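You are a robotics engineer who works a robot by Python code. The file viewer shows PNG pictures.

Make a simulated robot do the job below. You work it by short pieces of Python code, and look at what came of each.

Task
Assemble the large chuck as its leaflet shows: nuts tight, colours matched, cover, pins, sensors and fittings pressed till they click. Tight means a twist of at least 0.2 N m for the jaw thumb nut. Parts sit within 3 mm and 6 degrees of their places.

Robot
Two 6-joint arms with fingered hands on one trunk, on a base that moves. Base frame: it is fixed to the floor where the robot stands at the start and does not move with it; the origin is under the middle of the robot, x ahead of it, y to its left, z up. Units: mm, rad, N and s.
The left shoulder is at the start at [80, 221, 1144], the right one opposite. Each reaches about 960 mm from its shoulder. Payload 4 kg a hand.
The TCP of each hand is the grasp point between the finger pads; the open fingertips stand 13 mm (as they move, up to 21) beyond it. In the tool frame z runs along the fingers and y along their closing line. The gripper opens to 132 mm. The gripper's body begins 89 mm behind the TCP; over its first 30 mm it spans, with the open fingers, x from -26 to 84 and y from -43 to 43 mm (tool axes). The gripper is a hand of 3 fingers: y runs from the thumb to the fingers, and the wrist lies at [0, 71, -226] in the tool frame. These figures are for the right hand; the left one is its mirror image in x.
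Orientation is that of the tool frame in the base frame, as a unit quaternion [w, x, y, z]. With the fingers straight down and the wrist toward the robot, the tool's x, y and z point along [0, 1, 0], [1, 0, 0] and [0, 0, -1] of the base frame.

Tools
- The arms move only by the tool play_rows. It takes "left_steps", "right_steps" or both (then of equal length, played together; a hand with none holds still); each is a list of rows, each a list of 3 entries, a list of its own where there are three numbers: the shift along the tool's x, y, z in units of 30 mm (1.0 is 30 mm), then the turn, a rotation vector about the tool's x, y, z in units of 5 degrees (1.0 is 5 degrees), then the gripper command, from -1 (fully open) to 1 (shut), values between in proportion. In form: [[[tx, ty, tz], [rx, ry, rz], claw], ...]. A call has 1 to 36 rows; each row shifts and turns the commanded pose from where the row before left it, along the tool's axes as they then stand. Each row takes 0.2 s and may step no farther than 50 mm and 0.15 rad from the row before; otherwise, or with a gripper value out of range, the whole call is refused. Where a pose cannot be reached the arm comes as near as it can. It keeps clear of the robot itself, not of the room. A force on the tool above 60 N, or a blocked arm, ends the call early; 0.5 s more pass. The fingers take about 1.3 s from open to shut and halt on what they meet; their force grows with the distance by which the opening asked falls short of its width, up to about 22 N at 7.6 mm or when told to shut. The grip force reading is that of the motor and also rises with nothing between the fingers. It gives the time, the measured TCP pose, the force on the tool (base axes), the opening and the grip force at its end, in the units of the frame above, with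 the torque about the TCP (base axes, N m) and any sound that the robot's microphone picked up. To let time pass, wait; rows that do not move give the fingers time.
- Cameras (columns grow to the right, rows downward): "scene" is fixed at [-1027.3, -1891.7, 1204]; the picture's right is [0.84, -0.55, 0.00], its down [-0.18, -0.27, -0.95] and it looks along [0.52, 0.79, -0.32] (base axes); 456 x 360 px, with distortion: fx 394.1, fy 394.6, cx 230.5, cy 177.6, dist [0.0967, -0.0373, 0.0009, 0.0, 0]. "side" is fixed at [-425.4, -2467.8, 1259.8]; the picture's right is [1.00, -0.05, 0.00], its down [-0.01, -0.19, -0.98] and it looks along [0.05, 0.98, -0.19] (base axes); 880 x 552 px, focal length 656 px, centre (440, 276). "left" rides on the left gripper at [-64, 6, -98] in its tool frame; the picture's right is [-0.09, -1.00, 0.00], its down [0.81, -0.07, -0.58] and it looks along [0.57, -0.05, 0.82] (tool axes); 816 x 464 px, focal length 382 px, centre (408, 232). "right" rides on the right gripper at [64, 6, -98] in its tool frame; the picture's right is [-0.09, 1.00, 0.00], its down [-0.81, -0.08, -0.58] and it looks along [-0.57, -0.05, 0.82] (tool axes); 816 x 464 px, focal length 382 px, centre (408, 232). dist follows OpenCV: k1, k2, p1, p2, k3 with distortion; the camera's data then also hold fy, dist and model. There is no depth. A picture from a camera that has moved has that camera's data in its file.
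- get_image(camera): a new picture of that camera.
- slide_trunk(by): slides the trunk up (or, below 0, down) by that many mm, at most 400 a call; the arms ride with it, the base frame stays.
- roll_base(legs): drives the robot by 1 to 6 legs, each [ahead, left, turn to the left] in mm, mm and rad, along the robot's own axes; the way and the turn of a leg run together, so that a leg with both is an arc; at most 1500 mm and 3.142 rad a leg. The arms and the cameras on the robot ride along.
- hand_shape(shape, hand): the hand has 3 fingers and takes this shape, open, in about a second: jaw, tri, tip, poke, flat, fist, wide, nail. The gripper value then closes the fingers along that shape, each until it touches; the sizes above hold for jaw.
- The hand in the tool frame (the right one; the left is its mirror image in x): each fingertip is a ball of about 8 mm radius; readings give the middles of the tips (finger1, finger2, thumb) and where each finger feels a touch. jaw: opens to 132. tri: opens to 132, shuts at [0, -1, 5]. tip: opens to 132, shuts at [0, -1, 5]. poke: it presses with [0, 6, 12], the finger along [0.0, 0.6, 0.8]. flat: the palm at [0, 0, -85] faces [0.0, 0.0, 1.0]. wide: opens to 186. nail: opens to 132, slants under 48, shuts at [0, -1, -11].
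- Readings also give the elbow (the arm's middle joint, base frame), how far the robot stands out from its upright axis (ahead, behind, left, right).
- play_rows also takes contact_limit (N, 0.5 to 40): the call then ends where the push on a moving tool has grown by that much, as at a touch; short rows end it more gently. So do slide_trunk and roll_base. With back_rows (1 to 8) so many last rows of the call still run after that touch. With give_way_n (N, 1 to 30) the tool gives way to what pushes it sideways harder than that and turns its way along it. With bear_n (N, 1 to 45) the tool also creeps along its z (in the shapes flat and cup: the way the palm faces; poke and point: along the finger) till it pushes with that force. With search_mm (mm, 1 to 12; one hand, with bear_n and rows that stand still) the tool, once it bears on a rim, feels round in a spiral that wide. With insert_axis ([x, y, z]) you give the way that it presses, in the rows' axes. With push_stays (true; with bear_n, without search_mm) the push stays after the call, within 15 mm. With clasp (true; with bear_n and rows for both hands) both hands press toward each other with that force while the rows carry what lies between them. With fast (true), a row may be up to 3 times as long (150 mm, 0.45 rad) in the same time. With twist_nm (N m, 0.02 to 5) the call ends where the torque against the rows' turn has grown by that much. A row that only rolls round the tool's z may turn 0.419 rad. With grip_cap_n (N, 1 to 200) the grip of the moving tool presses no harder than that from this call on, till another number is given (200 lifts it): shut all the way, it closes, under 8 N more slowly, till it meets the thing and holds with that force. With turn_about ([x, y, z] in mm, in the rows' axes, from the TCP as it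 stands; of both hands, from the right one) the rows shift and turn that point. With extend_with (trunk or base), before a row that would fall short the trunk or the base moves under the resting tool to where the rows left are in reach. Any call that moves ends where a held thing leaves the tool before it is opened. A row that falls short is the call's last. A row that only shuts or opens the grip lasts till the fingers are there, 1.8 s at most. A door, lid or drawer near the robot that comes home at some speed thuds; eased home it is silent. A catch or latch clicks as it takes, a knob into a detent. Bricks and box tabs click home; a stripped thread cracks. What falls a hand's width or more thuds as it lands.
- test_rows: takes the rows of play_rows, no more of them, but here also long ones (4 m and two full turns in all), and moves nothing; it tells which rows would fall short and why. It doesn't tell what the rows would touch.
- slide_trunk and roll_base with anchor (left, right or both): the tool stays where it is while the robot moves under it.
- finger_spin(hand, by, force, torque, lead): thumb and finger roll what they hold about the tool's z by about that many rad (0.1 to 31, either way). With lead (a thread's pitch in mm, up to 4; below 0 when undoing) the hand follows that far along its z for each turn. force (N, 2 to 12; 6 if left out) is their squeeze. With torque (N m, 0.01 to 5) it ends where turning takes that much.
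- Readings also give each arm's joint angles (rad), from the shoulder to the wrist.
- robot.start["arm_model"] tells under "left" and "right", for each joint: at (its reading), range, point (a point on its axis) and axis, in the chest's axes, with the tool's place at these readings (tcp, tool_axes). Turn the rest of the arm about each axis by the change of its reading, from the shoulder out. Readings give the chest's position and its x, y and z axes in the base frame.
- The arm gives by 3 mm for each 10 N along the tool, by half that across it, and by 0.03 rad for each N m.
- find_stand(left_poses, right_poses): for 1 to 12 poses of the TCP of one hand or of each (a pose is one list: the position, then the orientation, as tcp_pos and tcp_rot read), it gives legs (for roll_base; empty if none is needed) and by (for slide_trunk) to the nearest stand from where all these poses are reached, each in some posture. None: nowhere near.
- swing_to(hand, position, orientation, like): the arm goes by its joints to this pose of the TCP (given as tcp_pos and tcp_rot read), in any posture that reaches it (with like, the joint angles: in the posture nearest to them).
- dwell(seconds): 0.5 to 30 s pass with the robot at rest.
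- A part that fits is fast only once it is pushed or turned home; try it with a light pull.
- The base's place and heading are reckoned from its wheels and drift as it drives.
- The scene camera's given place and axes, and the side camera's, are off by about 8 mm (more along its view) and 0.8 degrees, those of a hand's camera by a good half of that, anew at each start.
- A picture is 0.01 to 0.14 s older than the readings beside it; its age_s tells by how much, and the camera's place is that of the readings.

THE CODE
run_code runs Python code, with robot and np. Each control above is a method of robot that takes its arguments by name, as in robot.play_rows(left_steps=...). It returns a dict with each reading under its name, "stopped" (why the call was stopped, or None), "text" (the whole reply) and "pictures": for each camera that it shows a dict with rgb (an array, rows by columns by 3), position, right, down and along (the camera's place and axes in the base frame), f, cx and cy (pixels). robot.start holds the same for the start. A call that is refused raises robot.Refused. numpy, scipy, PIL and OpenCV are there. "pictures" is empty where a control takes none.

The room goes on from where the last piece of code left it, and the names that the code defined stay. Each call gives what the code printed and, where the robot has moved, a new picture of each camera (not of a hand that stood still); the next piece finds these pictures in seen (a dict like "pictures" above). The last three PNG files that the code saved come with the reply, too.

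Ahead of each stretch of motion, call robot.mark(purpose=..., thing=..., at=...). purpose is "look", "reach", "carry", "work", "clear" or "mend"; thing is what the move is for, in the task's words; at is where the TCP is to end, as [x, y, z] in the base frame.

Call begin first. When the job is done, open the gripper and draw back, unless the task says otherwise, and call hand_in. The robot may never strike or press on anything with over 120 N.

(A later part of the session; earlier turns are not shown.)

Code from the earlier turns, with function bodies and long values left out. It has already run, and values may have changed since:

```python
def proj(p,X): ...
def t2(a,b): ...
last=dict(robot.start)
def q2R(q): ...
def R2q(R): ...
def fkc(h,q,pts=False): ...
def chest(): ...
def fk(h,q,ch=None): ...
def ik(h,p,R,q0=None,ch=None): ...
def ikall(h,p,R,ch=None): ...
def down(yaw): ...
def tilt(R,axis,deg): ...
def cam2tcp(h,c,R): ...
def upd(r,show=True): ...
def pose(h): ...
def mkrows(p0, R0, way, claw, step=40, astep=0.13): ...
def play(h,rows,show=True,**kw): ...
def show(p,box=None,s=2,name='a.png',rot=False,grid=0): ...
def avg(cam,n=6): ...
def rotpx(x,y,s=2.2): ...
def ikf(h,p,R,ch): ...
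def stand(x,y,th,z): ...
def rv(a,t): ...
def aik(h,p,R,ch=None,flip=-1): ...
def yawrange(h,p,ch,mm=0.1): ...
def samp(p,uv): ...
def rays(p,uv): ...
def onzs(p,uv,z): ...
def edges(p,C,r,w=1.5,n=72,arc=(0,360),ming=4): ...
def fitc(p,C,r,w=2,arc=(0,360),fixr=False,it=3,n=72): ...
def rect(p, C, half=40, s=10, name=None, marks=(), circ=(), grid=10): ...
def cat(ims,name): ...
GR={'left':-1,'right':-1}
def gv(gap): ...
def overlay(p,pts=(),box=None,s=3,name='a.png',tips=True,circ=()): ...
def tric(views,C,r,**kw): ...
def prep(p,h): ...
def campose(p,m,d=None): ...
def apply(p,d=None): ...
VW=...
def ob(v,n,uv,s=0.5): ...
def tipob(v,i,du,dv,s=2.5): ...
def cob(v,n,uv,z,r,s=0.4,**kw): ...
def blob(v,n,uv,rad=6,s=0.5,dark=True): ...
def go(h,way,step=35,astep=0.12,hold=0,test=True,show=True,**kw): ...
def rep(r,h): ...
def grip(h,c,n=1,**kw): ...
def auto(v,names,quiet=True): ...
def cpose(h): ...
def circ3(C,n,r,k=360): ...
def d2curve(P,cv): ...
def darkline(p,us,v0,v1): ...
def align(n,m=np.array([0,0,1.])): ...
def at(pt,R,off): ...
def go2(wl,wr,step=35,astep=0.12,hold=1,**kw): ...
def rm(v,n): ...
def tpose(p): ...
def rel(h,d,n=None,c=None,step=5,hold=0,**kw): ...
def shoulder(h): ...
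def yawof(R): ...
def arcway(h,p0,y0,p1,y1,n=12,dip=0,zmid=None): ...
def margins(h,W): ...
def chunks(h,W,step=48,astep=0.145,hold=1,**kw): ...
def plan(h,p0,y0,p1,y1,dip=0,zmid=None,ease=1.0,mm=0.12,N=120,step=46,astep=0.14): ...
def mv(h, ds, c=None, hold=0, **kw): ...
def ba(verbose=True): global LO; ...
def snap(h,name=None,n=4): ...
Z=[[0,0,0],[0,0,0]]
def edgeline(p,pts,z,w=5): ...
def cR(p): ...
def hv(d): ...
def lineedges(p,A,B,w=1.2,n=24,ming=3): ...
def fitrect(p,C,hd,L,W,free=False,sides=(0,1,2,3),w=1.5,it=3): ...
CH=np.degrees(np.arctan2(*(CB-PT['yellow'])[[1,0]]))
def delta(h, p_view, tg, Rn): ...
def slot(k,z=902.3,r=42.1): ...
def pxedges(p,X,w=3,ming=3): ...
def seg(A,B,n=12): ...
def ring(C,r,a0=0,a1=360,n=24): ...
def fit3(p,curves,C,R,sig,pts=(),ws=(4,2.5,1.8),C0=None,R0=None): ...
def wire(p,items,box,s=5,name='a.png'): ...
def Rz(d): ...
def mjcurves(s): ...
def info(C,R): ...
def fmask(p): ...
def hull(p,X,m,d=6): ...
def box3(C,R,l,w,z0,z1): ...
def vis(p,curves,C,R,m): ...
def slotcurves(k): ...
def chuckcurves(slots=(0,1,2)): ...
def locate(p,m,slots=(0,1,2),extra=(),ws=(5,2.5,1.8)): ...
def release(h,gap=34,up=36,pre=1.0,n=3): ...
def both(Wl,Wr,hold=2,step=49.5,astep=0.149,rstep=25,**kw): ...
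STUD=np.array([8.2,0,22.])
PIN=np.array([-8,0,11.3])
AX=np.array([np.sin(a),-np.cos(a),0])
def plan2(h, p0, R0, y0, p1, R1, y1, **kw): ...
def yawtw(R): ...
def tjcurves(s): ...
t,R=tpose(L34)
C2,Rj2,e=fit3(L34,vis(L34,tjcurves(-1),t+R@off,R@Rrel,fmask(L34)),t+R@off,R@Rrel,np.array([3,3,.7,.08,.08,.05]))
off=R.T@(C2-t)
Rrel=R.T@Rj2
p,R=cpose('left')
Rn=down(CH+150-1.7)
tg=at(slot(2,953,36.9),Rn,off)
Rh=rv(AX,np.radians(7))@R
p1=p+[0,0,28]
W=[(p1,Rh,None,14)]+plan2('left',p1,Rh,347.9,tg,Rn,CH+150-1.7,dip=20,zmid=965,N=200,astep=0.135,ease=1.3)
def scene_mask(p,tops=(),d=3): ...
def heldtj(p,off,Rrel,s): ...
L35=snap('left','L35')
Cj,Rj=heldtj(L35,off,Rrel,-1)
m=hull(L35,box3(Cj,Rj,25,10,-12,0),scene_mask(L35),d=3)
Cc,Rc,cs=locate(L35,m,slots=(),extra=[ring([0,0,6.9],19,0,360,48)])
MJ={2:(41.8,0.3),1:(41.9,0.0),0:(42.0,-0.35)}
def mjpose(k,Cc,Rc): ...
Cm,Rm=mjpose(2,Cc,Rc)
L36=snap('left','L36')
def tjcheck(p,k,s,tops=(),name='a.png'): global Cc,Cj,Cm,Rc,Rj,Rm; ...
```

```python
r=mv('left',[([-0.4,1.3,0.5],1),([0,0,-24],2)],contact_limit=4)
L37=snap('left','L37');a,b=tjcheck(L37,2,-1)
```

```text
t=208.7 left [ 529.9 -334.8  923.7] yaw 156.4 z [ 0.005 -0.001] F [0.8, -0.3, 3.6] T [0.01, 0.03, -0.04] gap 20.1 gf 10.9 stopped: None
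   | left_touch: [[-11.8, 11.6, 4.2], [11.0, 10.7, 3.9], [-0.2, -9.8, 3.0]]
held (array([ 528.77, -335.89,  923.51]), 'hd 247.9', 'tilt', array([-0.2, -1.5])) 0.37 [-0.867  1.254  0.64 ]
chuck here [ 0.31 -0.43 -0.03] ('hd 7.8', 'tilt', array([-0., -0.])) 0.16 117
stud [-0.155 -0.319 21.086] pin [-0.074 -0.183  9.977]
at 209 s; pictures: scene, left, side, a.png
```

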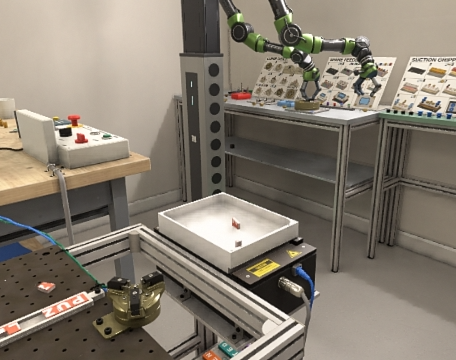

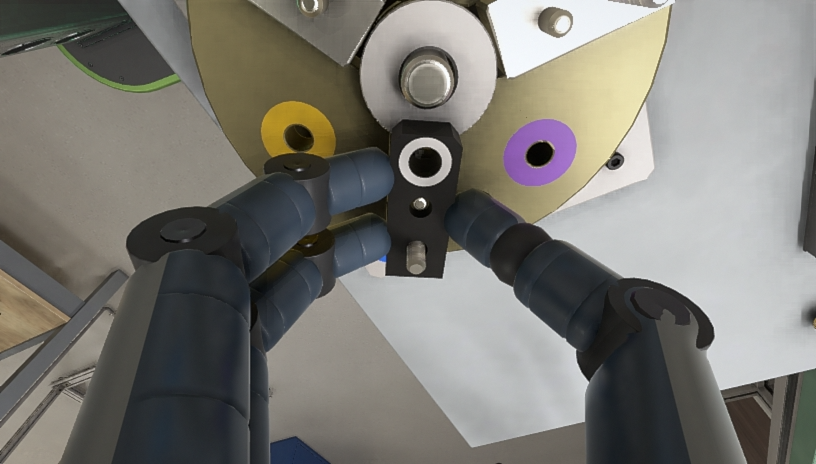

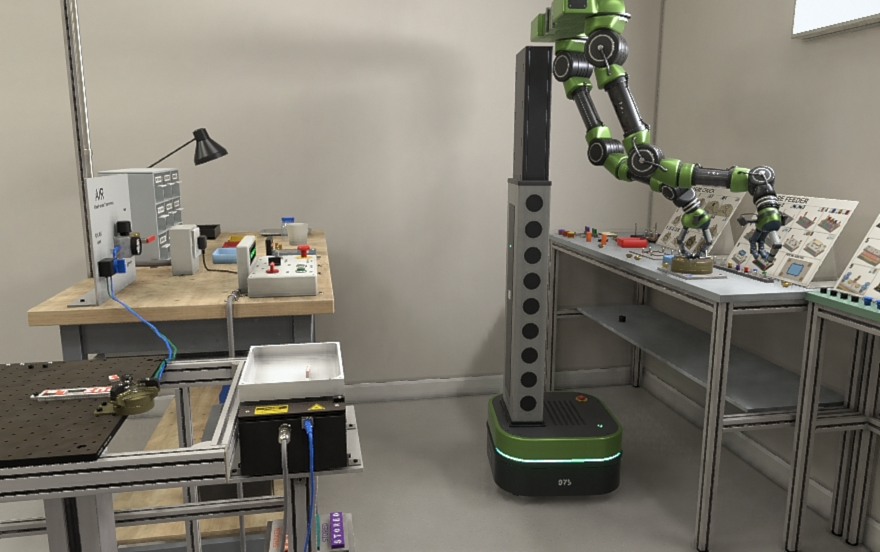

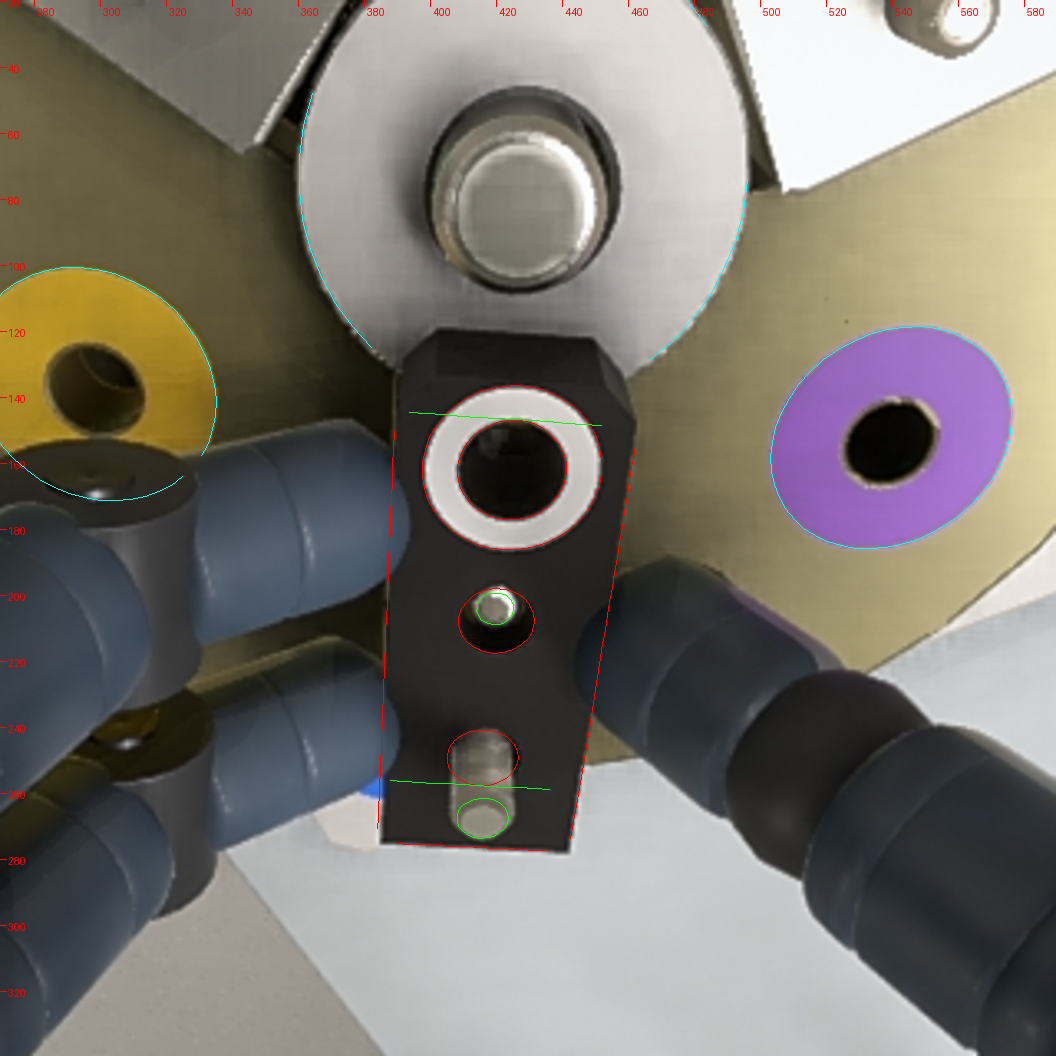

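```python
robot.mark(purpose='clear',thing='top jaw',at=[530,-335,960])
r=release('left',gap=32,up=38,pre=1.5)
L38=snap('left','L38');t,R=tpose(L38);m=scene_mask(L38,(2,));Cc,Rc,cs=locate(L38,m,slots=(),extra=[ring([0,0,6.9],19,0,360,72)])
C,Rj,e=fit3(L38,tjcurves(-1)[2:],Cc+Rc@Rz(240)@[36.9,0.3,20],Rc@Rz(240),np.array([3,3,2,.03,.03,.05]));print(Rz(240).T@Rc.T@(C-Cc),info(C,Rj),e)
TJ={2:Rz(240).T@Rc.T@(C-Cc)}
p,R=cpose('left');tg=np.array([477,517.5,915.])
robot.mark(purpose='reach',thing='top jaw',at=[477,517.5,865])
W=plan('left',p,yawof(R),tg,295.7,dip=90,zmid=972,N=200,astep=0.135)
r=chunks('left',W,step=49.5,astep=0.149,hold=2)
L39=snap('left','L39');Cj,Rj,e=fit3(L39,tjcurves(1),[477.5,517.5,862.3],Rz(205.7),np.array([3,3,.5,.002,.002,.05]),ws=(7,4,2));print(info(Cj,Rj),e)
wire(L39,[(tjcurves(1),Cj,Rj,'red')],(300,30,560,260),4)
```

```text
t=211.2 left [ 529.8 -334.   961.3] yaw 155.9 z [0.003 0.   ] F [-0.9, 0.7, 0.1] T [0.01, 0.02, -0.01] gap 31.1 gf 0.0 stopped: None
chuck here [ 0.14 -0.19 -0.17] ('hd 7.9', 'tilt', array([ 0., -0.])) 0.2 121
[37.387 -0.024 20.174] (array([ 528.1 , -335.91,  922.3 ]), 'hd 248.0', 'tilt', array([-0.1, -0.3])) 0.15
tilt max 0.0 min margin 0.68 n 21
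23 rows
t=216.5 left [473.9 518.5 915.4] yaw 295.8 z [-0.007 -0.001] F [-0.2, 0.5, -0.7] T [0.03, -0.01, 0.02] gap 31.1 gf 0.1 stopped: None
(array([478.  , 517.26, 862.21]), 'hd 206.6', 'tilt', array([-0.,  0.])) 0.1
at 217 s; pictures: scene, left, side, a.png
```

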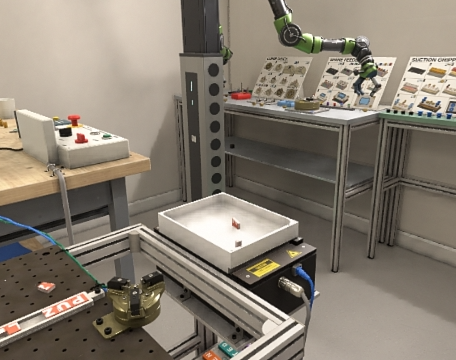

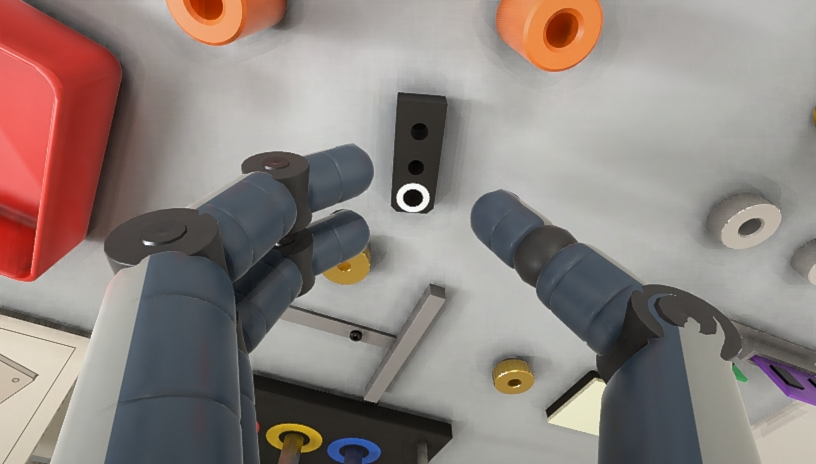

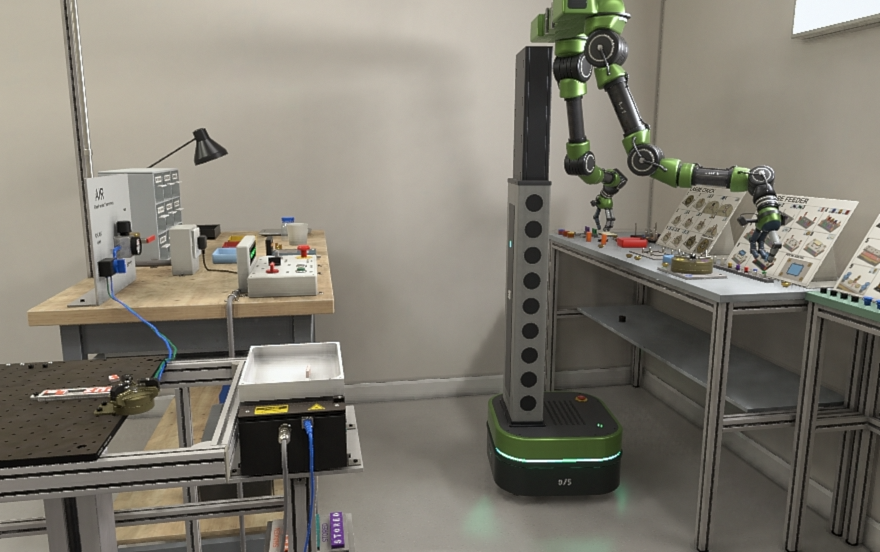

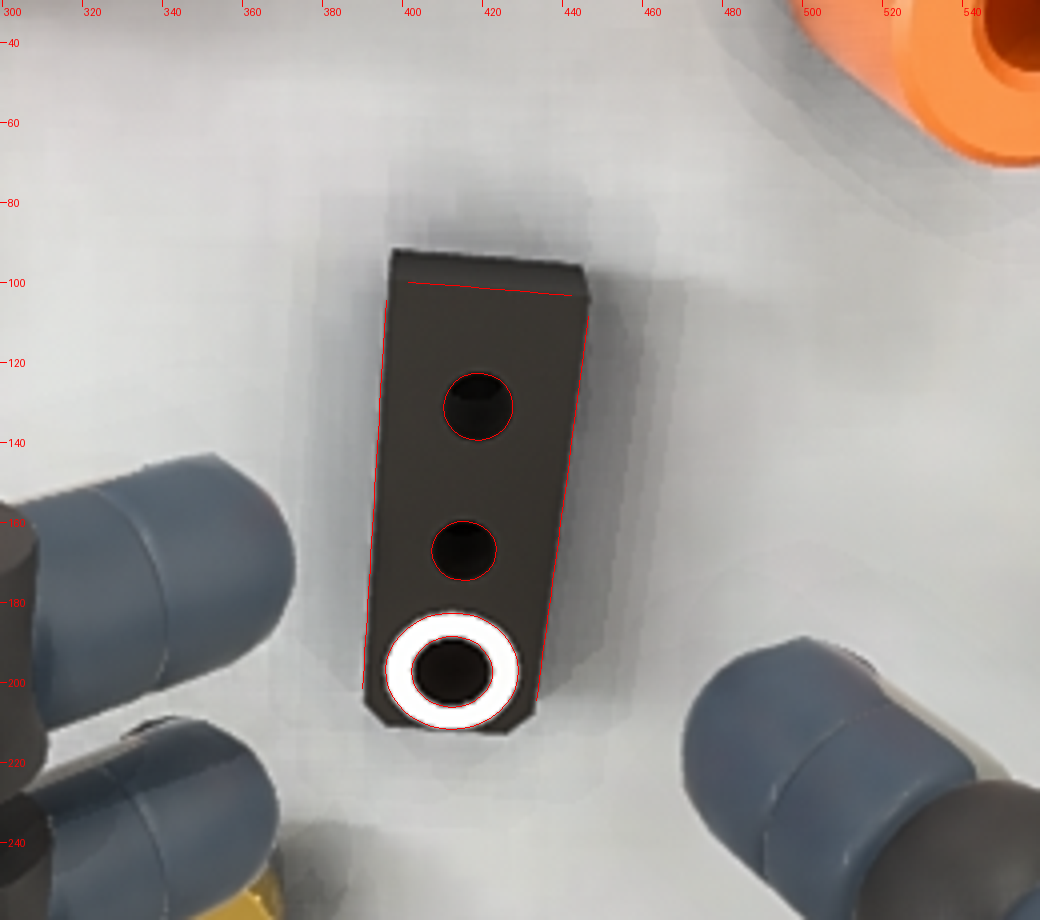

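```python
def picktj(h,view,Cj,Rj,yawoff,s,cap=11):
    global off,Rrel
    hd=np.degrees(np.arctan2(Rj[1,0],Rj[0,0]));Rn=down(hd+yawoff);tg=at(Cj,Rn,[0,0.3,0]);tg[2]=864.3;a_,Rn2=delta(h,view,tg,Rn)
    r=go(h,[(a_+[0,0,20],Rn2,gv(30),12),(a_+[0,0,5],Rn2,None,7),(a_,Rn2,None,2)],hold=1,contact_limit=3,astep=0.06)
    p=snap(h);t,R=tpose(p);C2,Rj2,e=fit3(p,vis(p,tjcurves(s),Cj,Rj,fmask(p)),Cj,Rj,np.array([3,3,.5,.002,.002,.05]),ws=(6,3,2));o=R.T@(C2-t);print(info(C2,Rj2),e,o)
    if abs(o[0])>2.5 or abs(o[1])>2.5 or o[2]>4: raise RuntimeError('off')
    r=play(h,[[[o[0]*0.5/30,(o[1]-0.3)/30,(o[2]-2.2)/30],[0,0,0],gv(24)],Z+[1]],grip_cap_n=cap);GR[h]=1;print(last[h+'_fingertips'])
    p=snap(h);t,R=tpose(p);C2,Rj2,e=fit3(p,vis(p,tjcurves(s),C2,Rj2,fmask(p)),C2,Rj2,np.array([3,3,.5,.05,.05,.05]),ws=(6,3,2));off=R.T@(C2-t);Rrel=R.T@Rj2;print(info(C2,Rj2),e,off)
    return p
L40=picktj('left',L39,Cj,Rj,90,1)
```

```text
t=219.3 left [476.8 519.5 864.6] yaw 296.8 z [0.002 0.002] F [0.7, 0.2, 0.6] T [0.02, 0.04, -0.01] gap 30.0 gf 0.2 stopped: None
   | left_touch: [-, -, [-1.9, -25.9, 14.6]]
(array([477.55, 517.69, 862.47]), 'hd 206.7', 'tilt', array([-0., -0.])) 0.2 [1.276 0.025 2.546]
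t=220.6 left [477.3 519.7 863.8] yaw 296.9 z [0.002 0.   ] F [-0.5, -0.1, 0.6] T [-0.01, -0.03, 0.03] gap 21.4 gf 10.9 stopped: None
   | left_touch: [[-12.2, 12.1, 4.3], [10.5, 10.9, 4.1], [-0.1, -9.5, 3.1]]
[[-11.4, 18.8, 3.7], [12.3, 16.8, 4.0], [0.0, -15.2, 1.4]]
(array([479.09, 516.09, 862.51]), 'hd 208.0', 'tilt', array([ 0.6, -2.5])) 0.14 [1.35  2.041 1.725]
at 221 s; pictures: scene, left, side
```

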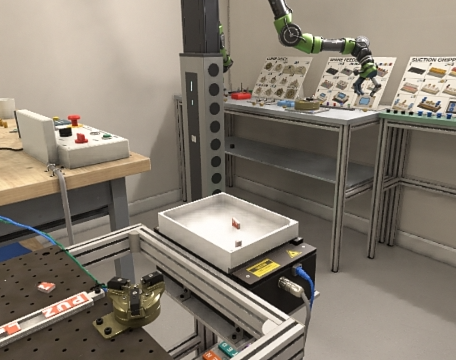

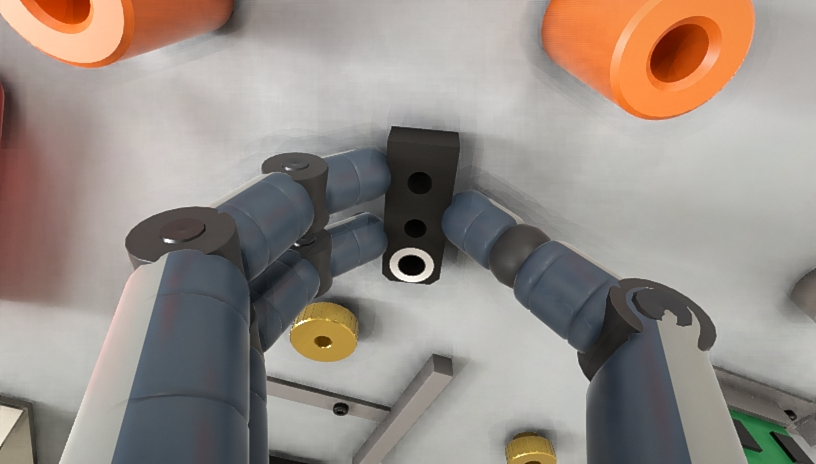

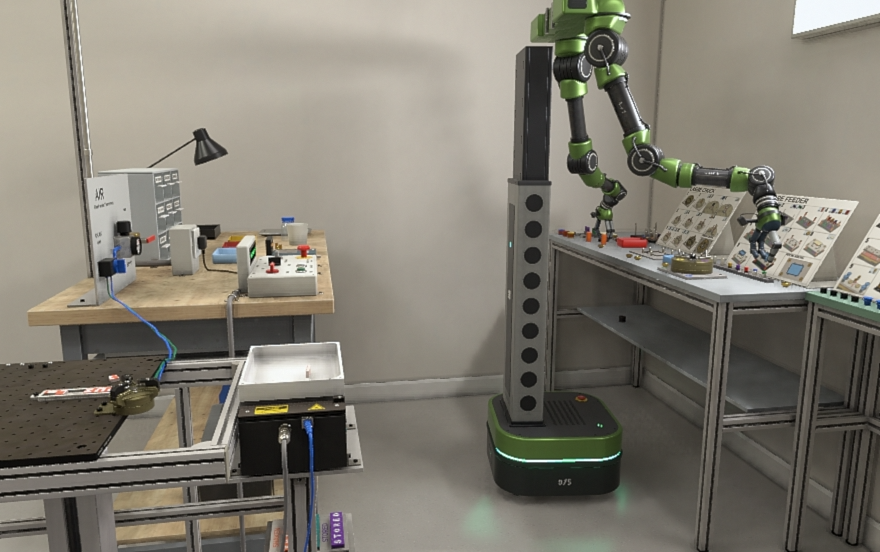

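```python
p,R=cpose('left');Rn=down(CH+210-1.2);tg=at(slot(1,952,37.0),Rn,off)
robot.mark(purpose='carry',thing='top jaw',at=slot(1,924,37).tolist())
W=[(p+[0,0,8],R,None,4),(p+[0,0,62],R,None,20)]+plan('left',p+[0,0,62],yawof(R)%360,tg,CH+210-1.2,dip=90,zmid=962,N=200,astep=0.135)
r=chunks('left',W,step=49.5,astep=0.149,hold=2);print(last['left_fingertips'])
L41=snap('left','L41');a,b=tjcheck(L41,1,1,tops=(2,))
```

```text
tilt max 0.0 min margin 0.39 n 20
27 rows
t=226.9 left [ 519.  -269.6  953.5] yaw 216.9 z [-0.001  0.005] F [-0.5, -0.4, -0.5] T [0.01, 0.02, 0.0] gap 19.9 gf 10.9 stopped: None
   | left_touch: [[-11.9, 10.1, 3.9], [10.9, 9.8, 3.8], [0.3, -9.8, 2.9]]
[[-12.3, 16.1, 4.5], [11.4, 14.3, 4.3], [0.4, -15.6, 3.4]]
held (array([ 519.1 , -273.51,  952.17]), 'hd 128.8', 'tilt', array([-1.1, -0.2])) 0.14 [1.517 0.61  1.765]
chuck here [-0.22 -0.81  0.27] ('hd 7.9', 'tilt', array([-0.,  0.])) 0.2 88
stud [-0.126  0.985 -7.483] pin [ -0.221   0.713 -18.337]
at 227 s; pictures: scene, left, side, a.png
```

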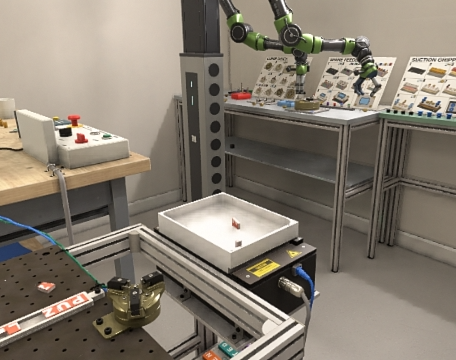

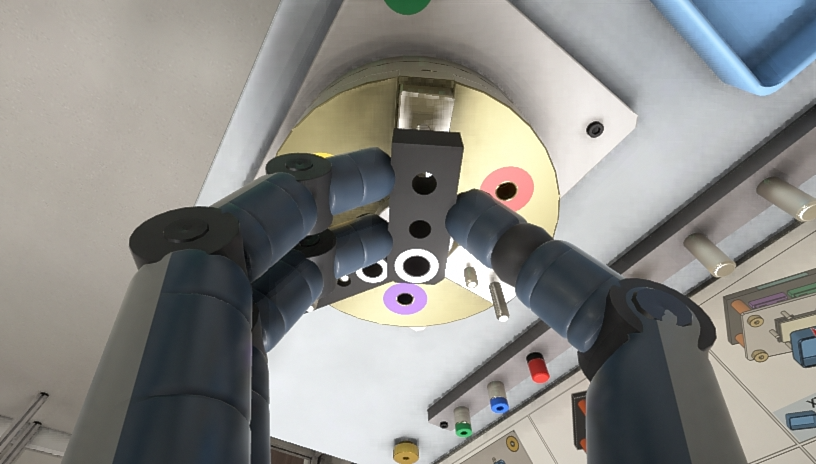

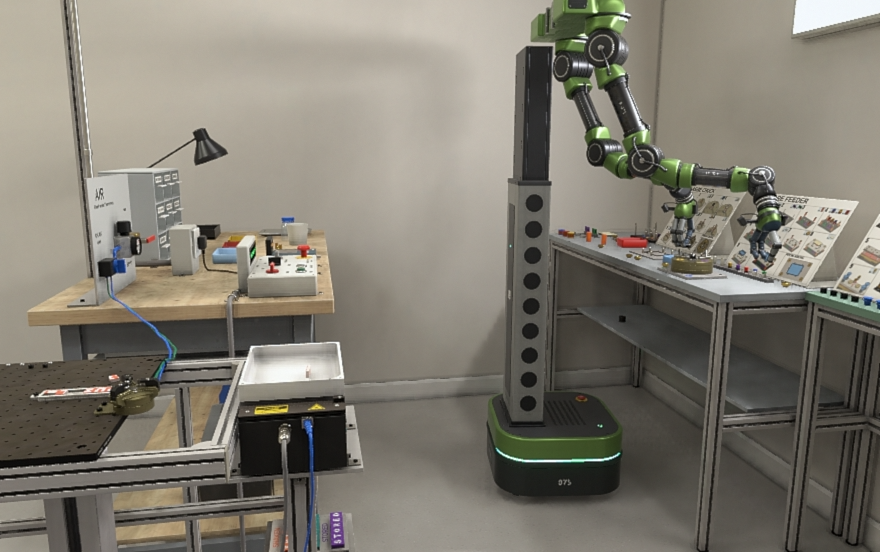

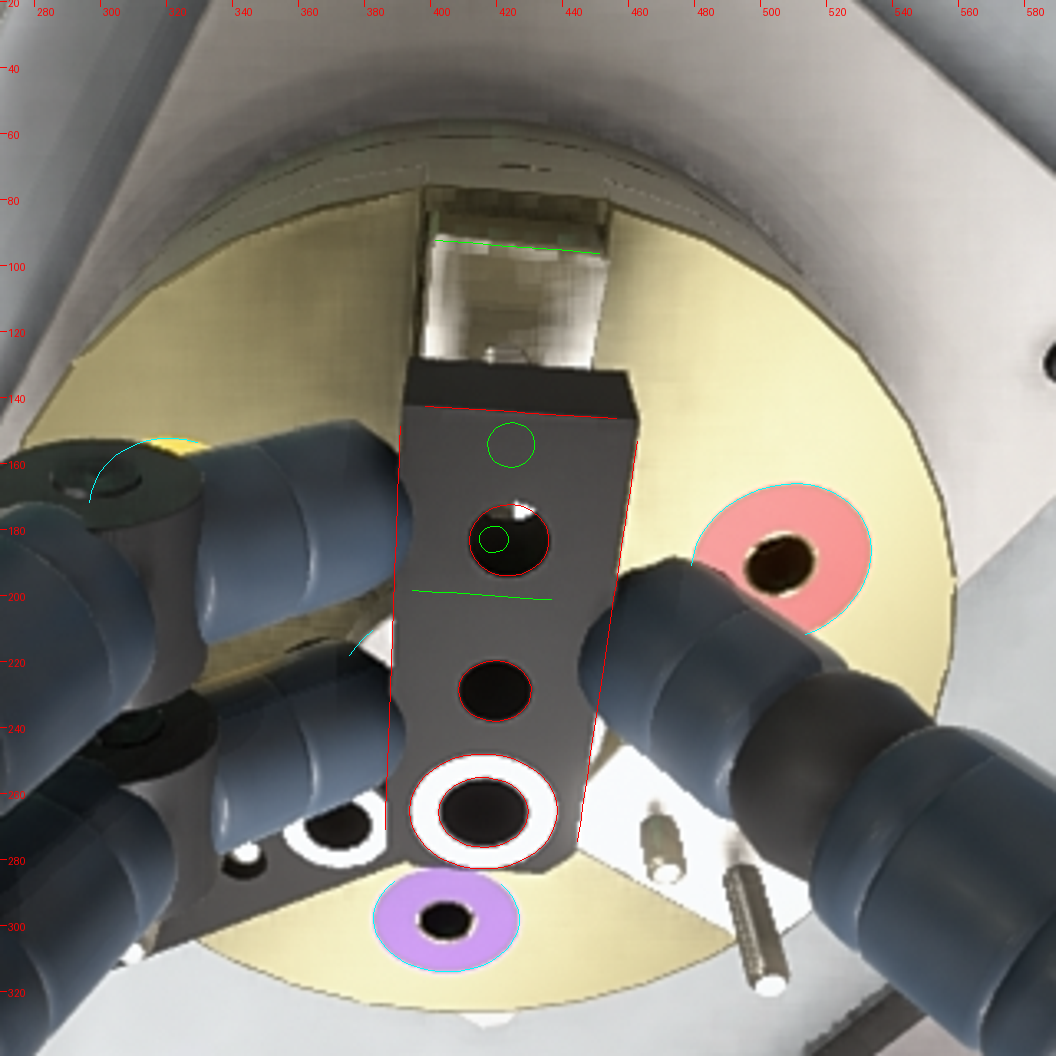

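```python
def settle(h,k,s,tops,a,b):
    p,R=cpose(h);dy=np.degrees(np.arctan2(Rm[1,0],Rm[0,0])-np.arctan2(Rj[1,0],Rj[0,0]));dy=(dy+180)%360-180;d=(a+b)/2
    r=go(h,[(p+[d[0],d[1],a[2]+2.2],Rz(dy)@R,None,2.5)],hold=1)
    v=snap(h);a,b=tjcheck(v,k,s,tops);return v,a,b
L42,a,b=settle('left',1,1,(2,),a,b)
if np.hypot(*a[:2])<1.6:
    r=mv('left',[([a[0],a[1],0],1),([0,0,a[2]-24],2)],contact_limit=4)
    L43=snap('left');a,b=tjcheck(L43,1,1,(2,))
```

```text
t=227.9 left [ 519.  -268.9  947.9] yaw 216.0 z [0.003 0.003] F [-0.9, 0.6, 0.1] T [-0.01, 0.0, 0.03] gap 19.9 gf 11.0 stopped: None
   | left_touch: [[-12.3, 9.9, 3.5], [10.4, 9.8, 4.2], [0.1, -10.3, 3.3]]
held (array([ 519.03, -272.83,  946.61]), 'hd 127.9', 'tilt', array([-1.3, -0.1])) 0.14 [1.491 0.61  1.73 ]
chuck here [-0.43 -1.08  0.14] ('hd 7.9', 'tilt', array([-0.,  0.])) 0.15 82
stud [-0.484 -0.081 -2.016] pin [ -0.381  -0.194 -12.919]
t=231.8 left [ 519.5 -270.2  922.7] yaw 216.0 z [0.003 0.004] F [-1.0, 0.5, 1.4] T [0.0, -0.02, -0.01] gap 20.2 gf 10.7 stopped: stopped in row 15 (left hand): the force on the tool changed by as much as was asked; the commanded pose now lies on the row's line, as far along as the tool got
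   | left_touch: [[-12.3, 10.0, 4.0], [11.4, 10.5, 4.0], [-0.2, -9.4, 3.7]]
held (array([ 518.99, -273.56,  922.75]), 'hd 127.7', 'tilt', array([ 0.2, -0.6])) 0.25 [0.679 0.683 0.403]
chuck here [ 0.25 -1.58 -0.4 ] ('hd 7.9', 'tilt', array([ 0., -0.])) 0.2 96
stud [ 0.519 -0.016 21.016] pin [ 0.658 -0.097 10.486]
at 232 s; pictures: scene, left, side, a.png
```

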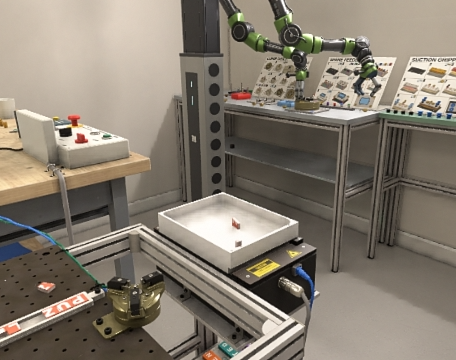

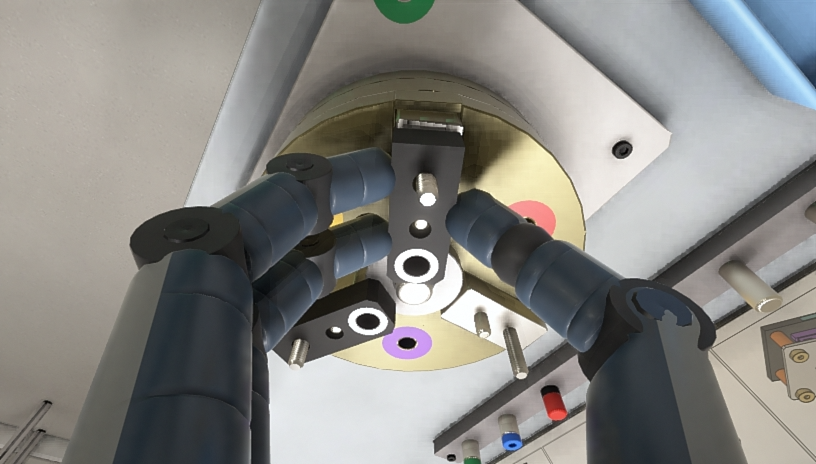

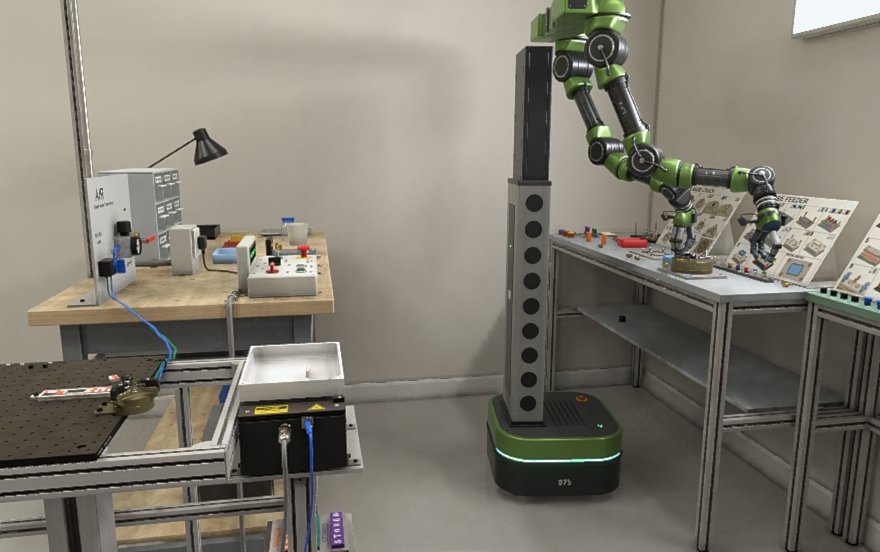

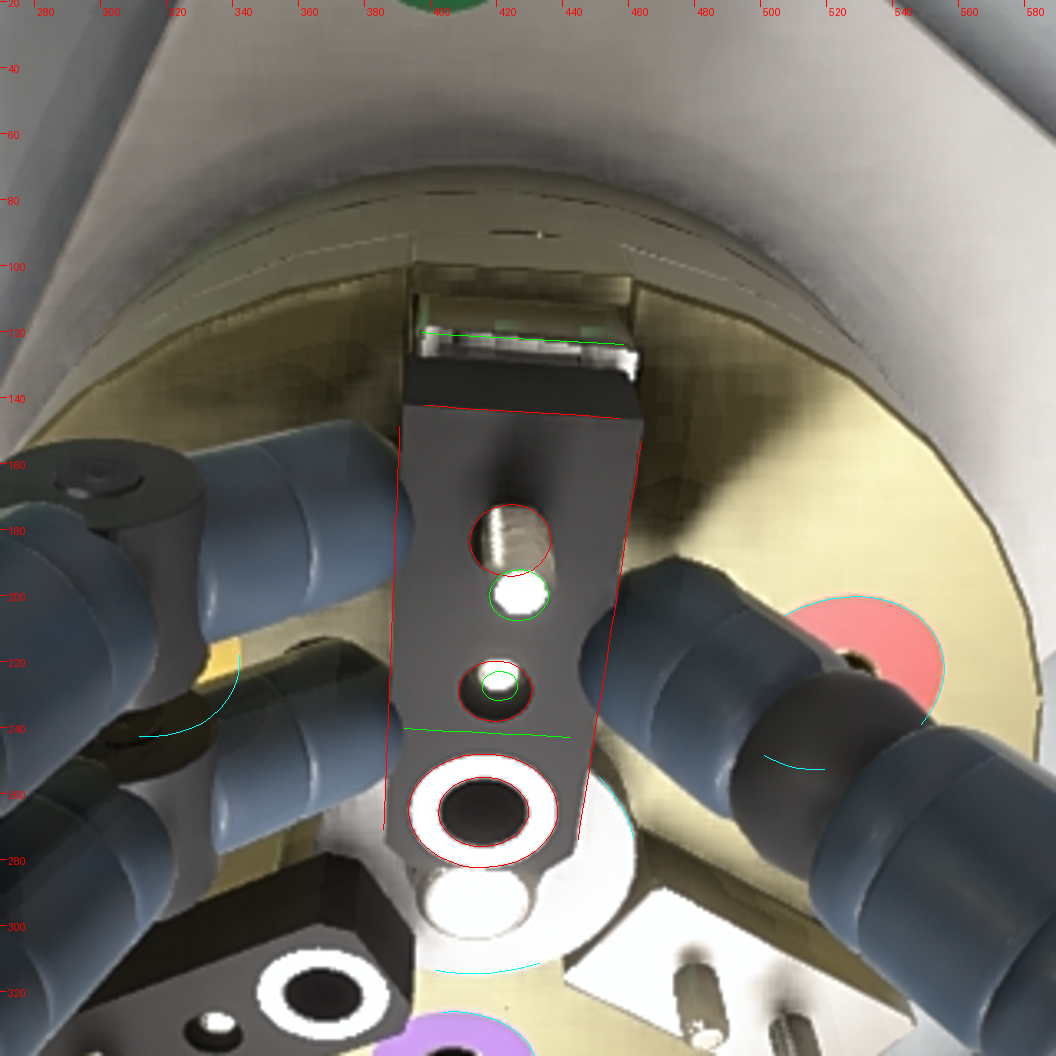

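```python
import inspect
robot.mark(purpose='clear',thing='top jaw',at=[519,-270,961])
r=release('left',gap=32,up=38,pre=1.5)
v=snap('left','L44');show(v,s=1.5,name='a.png')
```

```text
t=233.5 left [ 519.1 -269.7  963.2] yaw 216.0 z [0.005 0.002] F [0.8, -0.7, 0.1] T [-0.01, 0.0, 0.0] gap 31.9 gf 0.1 stopped: None
at 234 s; pictures: scene, left, side, a.png
```

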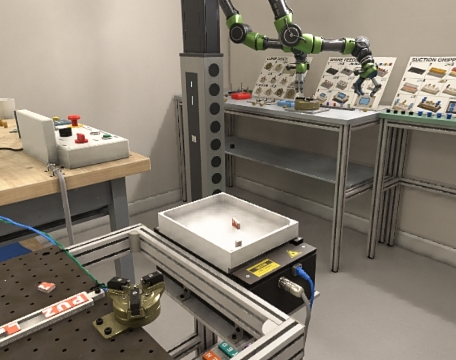

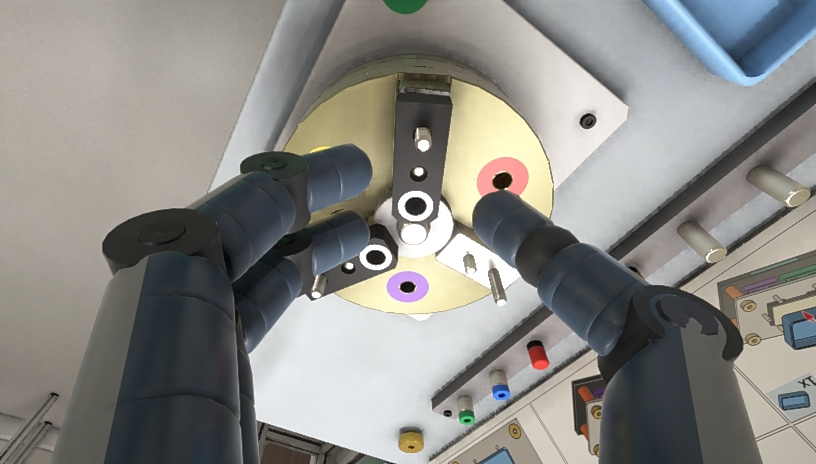

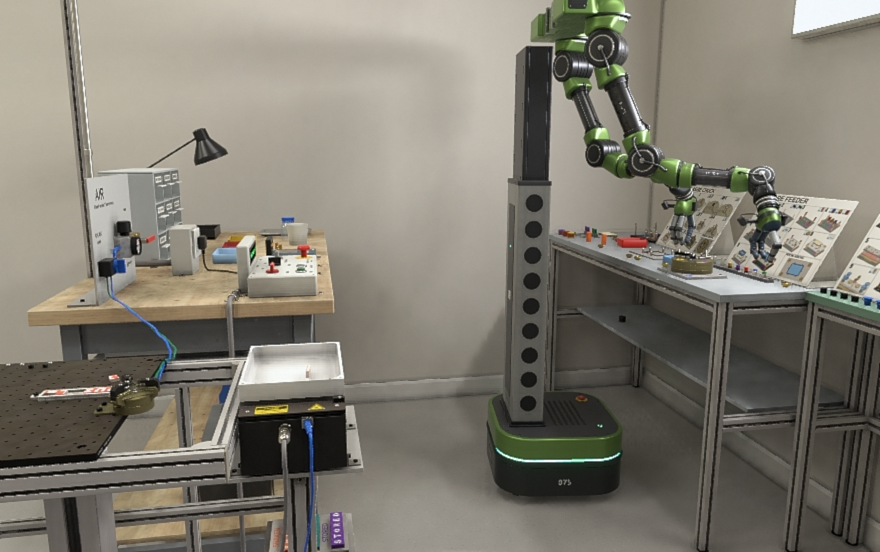

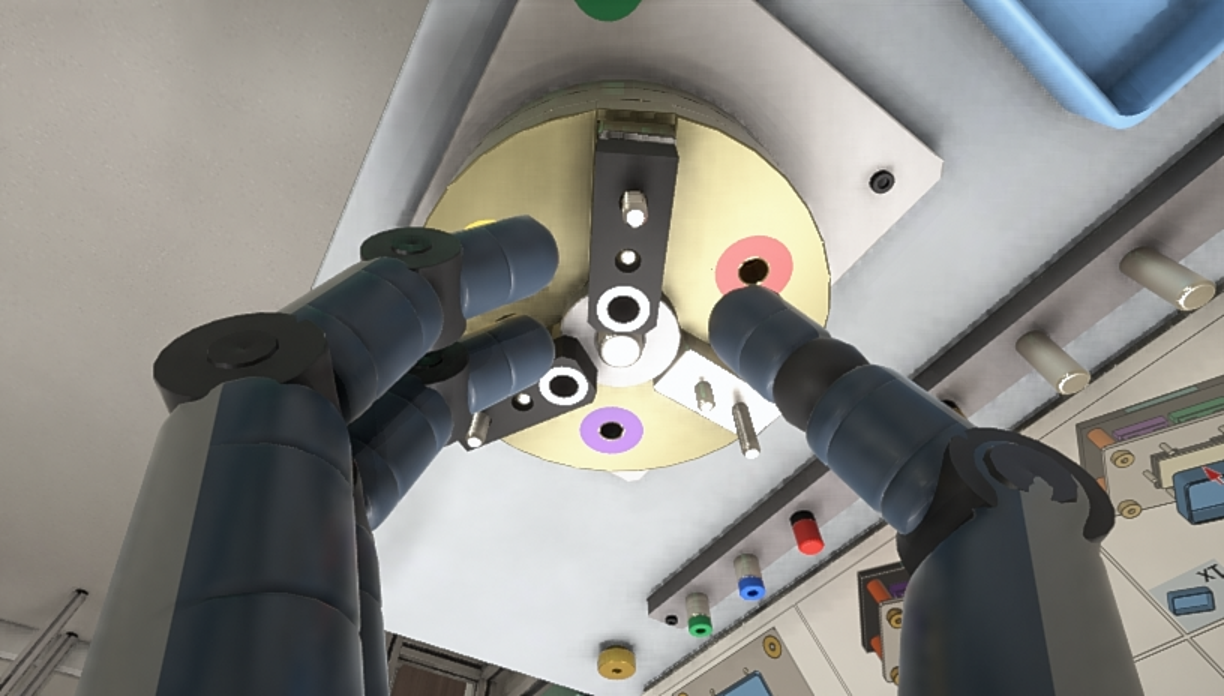

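```python
ch0=chest();print(ch0[0])
tj=np.array([804,-82,864.])
for zt in (1585,1540,1500,1460,1420,1380,1340,1300):
    ch=(np.array([ch0[0][0],ch0[0][1],zt]),ch0[1])
    print(zt,'L',yawrange('left',tj,ch),'R',yawrange('right',tj,ch),'| F slot L',yawrange('left',slot(0,925,37),ch),'R',yawrange('right',slot(0,925,37),ch), 'R hi',yawrange('right',slot(0,970,37),ch))
for k,p in VW.items():
    uv=proj(p,tj);d=(tj-p['position'])@p['along']
    if d>0 and 0<uv[0]<816 and 0<uv[1]<464: print(k,uv.round(),round(d))
show(VW['L2'],s=1.6,name='a.png')
```

```text
[ 132.8  -75.  1584.5]
1585 L None R None | F slot L (140, 210) R (65, 170) R hi (75, 170)
1540 L None R None | F slot L (140, 240) R (75, 170) R hi (85, 165)
1500 L (170, 205) R (150, 190) | F slot L (140, 265) R (85, 165) R hi (95, 165)
1460 L (170, 230) R (125, 190) | F slot L (145, 245) R (95, 165) R hi (105, 165)
1420 L (170, 245) R (110, 185) | F slot L (145, 230) R (100, 165) R hi (110, 165)
1380 L (170, 260) R (90, 185) | F slot L (145, 220) R (110, 165) R hi (120, 165)
1340 L (175, 275) R (75, 185) | F slot L (145, 215) R (120, 165) R hi (135, 160)
1300 L (175, 265) R (95, 185) | F slot L (145, 205) R (135, 160) R hi (155, 160)
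R1 [537. 387.] 456
R2 [654. 328.] 395
L2 [176.  72.] 295
L3 [141. 390.] 480
L4 [151. 319.] 403
R6 [568. 433.] 371
R7 [542. 394.] 399
R8 [557. 426.] 374
R9 [553. 463.] 348
at 234 s; pictures: a.png
```

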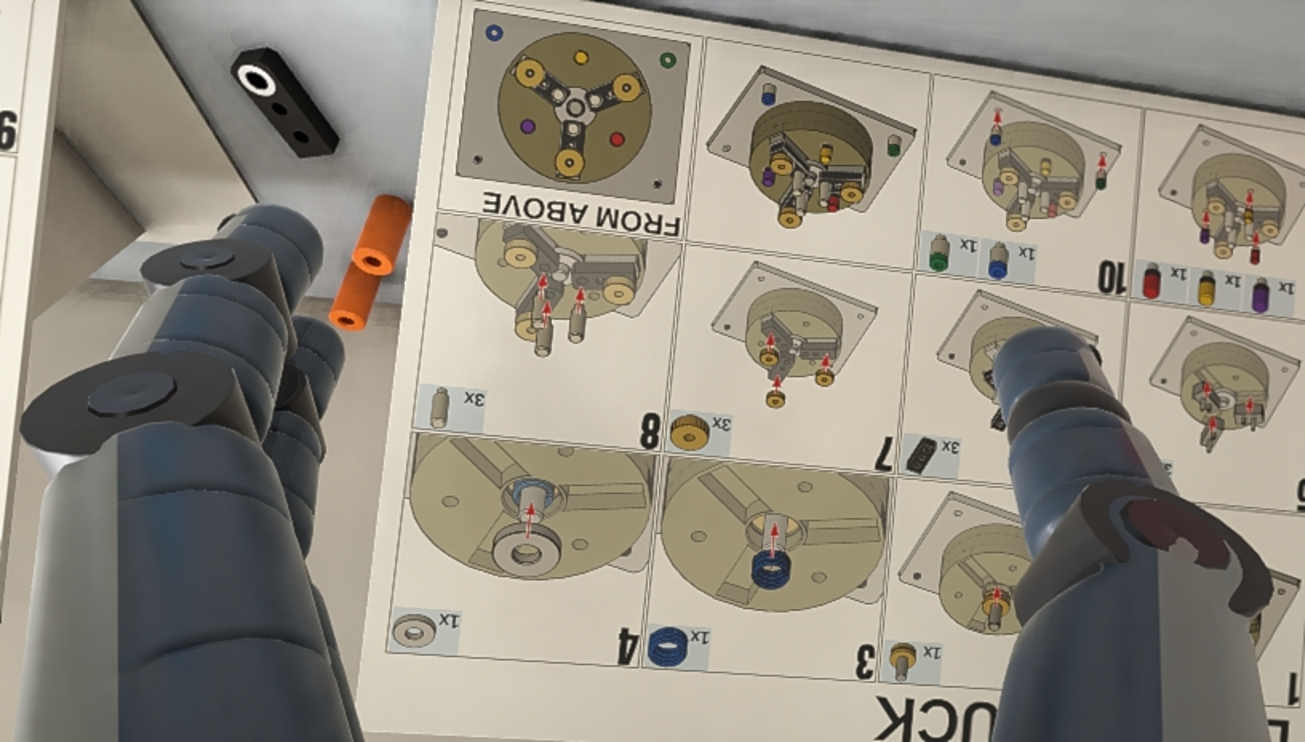

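```python
show(VW['R2'],s=1.8,name='a.png',grid=50);show(VW['L4'],s=1.8,name='b.png',grid=50);show(VW['R7'],s=1.8,name='c.png',grid=50)
for k in ['R1','R2','R6','R7','L2','L3','L4']: print(k,VW[k]['position'].round(),VW[k]['along'].round(2))
```

```text
R1 [ 445. -337. 1132.] [ 0.55  0.15 -0.82]
R2 [ 572. -407. 1132.] [ 0.55  0.14 -0.82]
R6 [ 484. -328. 1059.] [ 0.55  0.14 -0.82]
R7 [ 479. -346. 1042.] [ 0.58  0.28 -0.76]
L2 [ 580.   62. 1116.] [ 0.84  0.17 -0.52]
L3 [ 381.  275. 1140.] [ 0.57 -0.03 -0.82]
L4 [ 511.  204. 1140.] [ 0.57 -0.03 -0.82]
at 234 s; pictures: a.png, b.png, c.png
```

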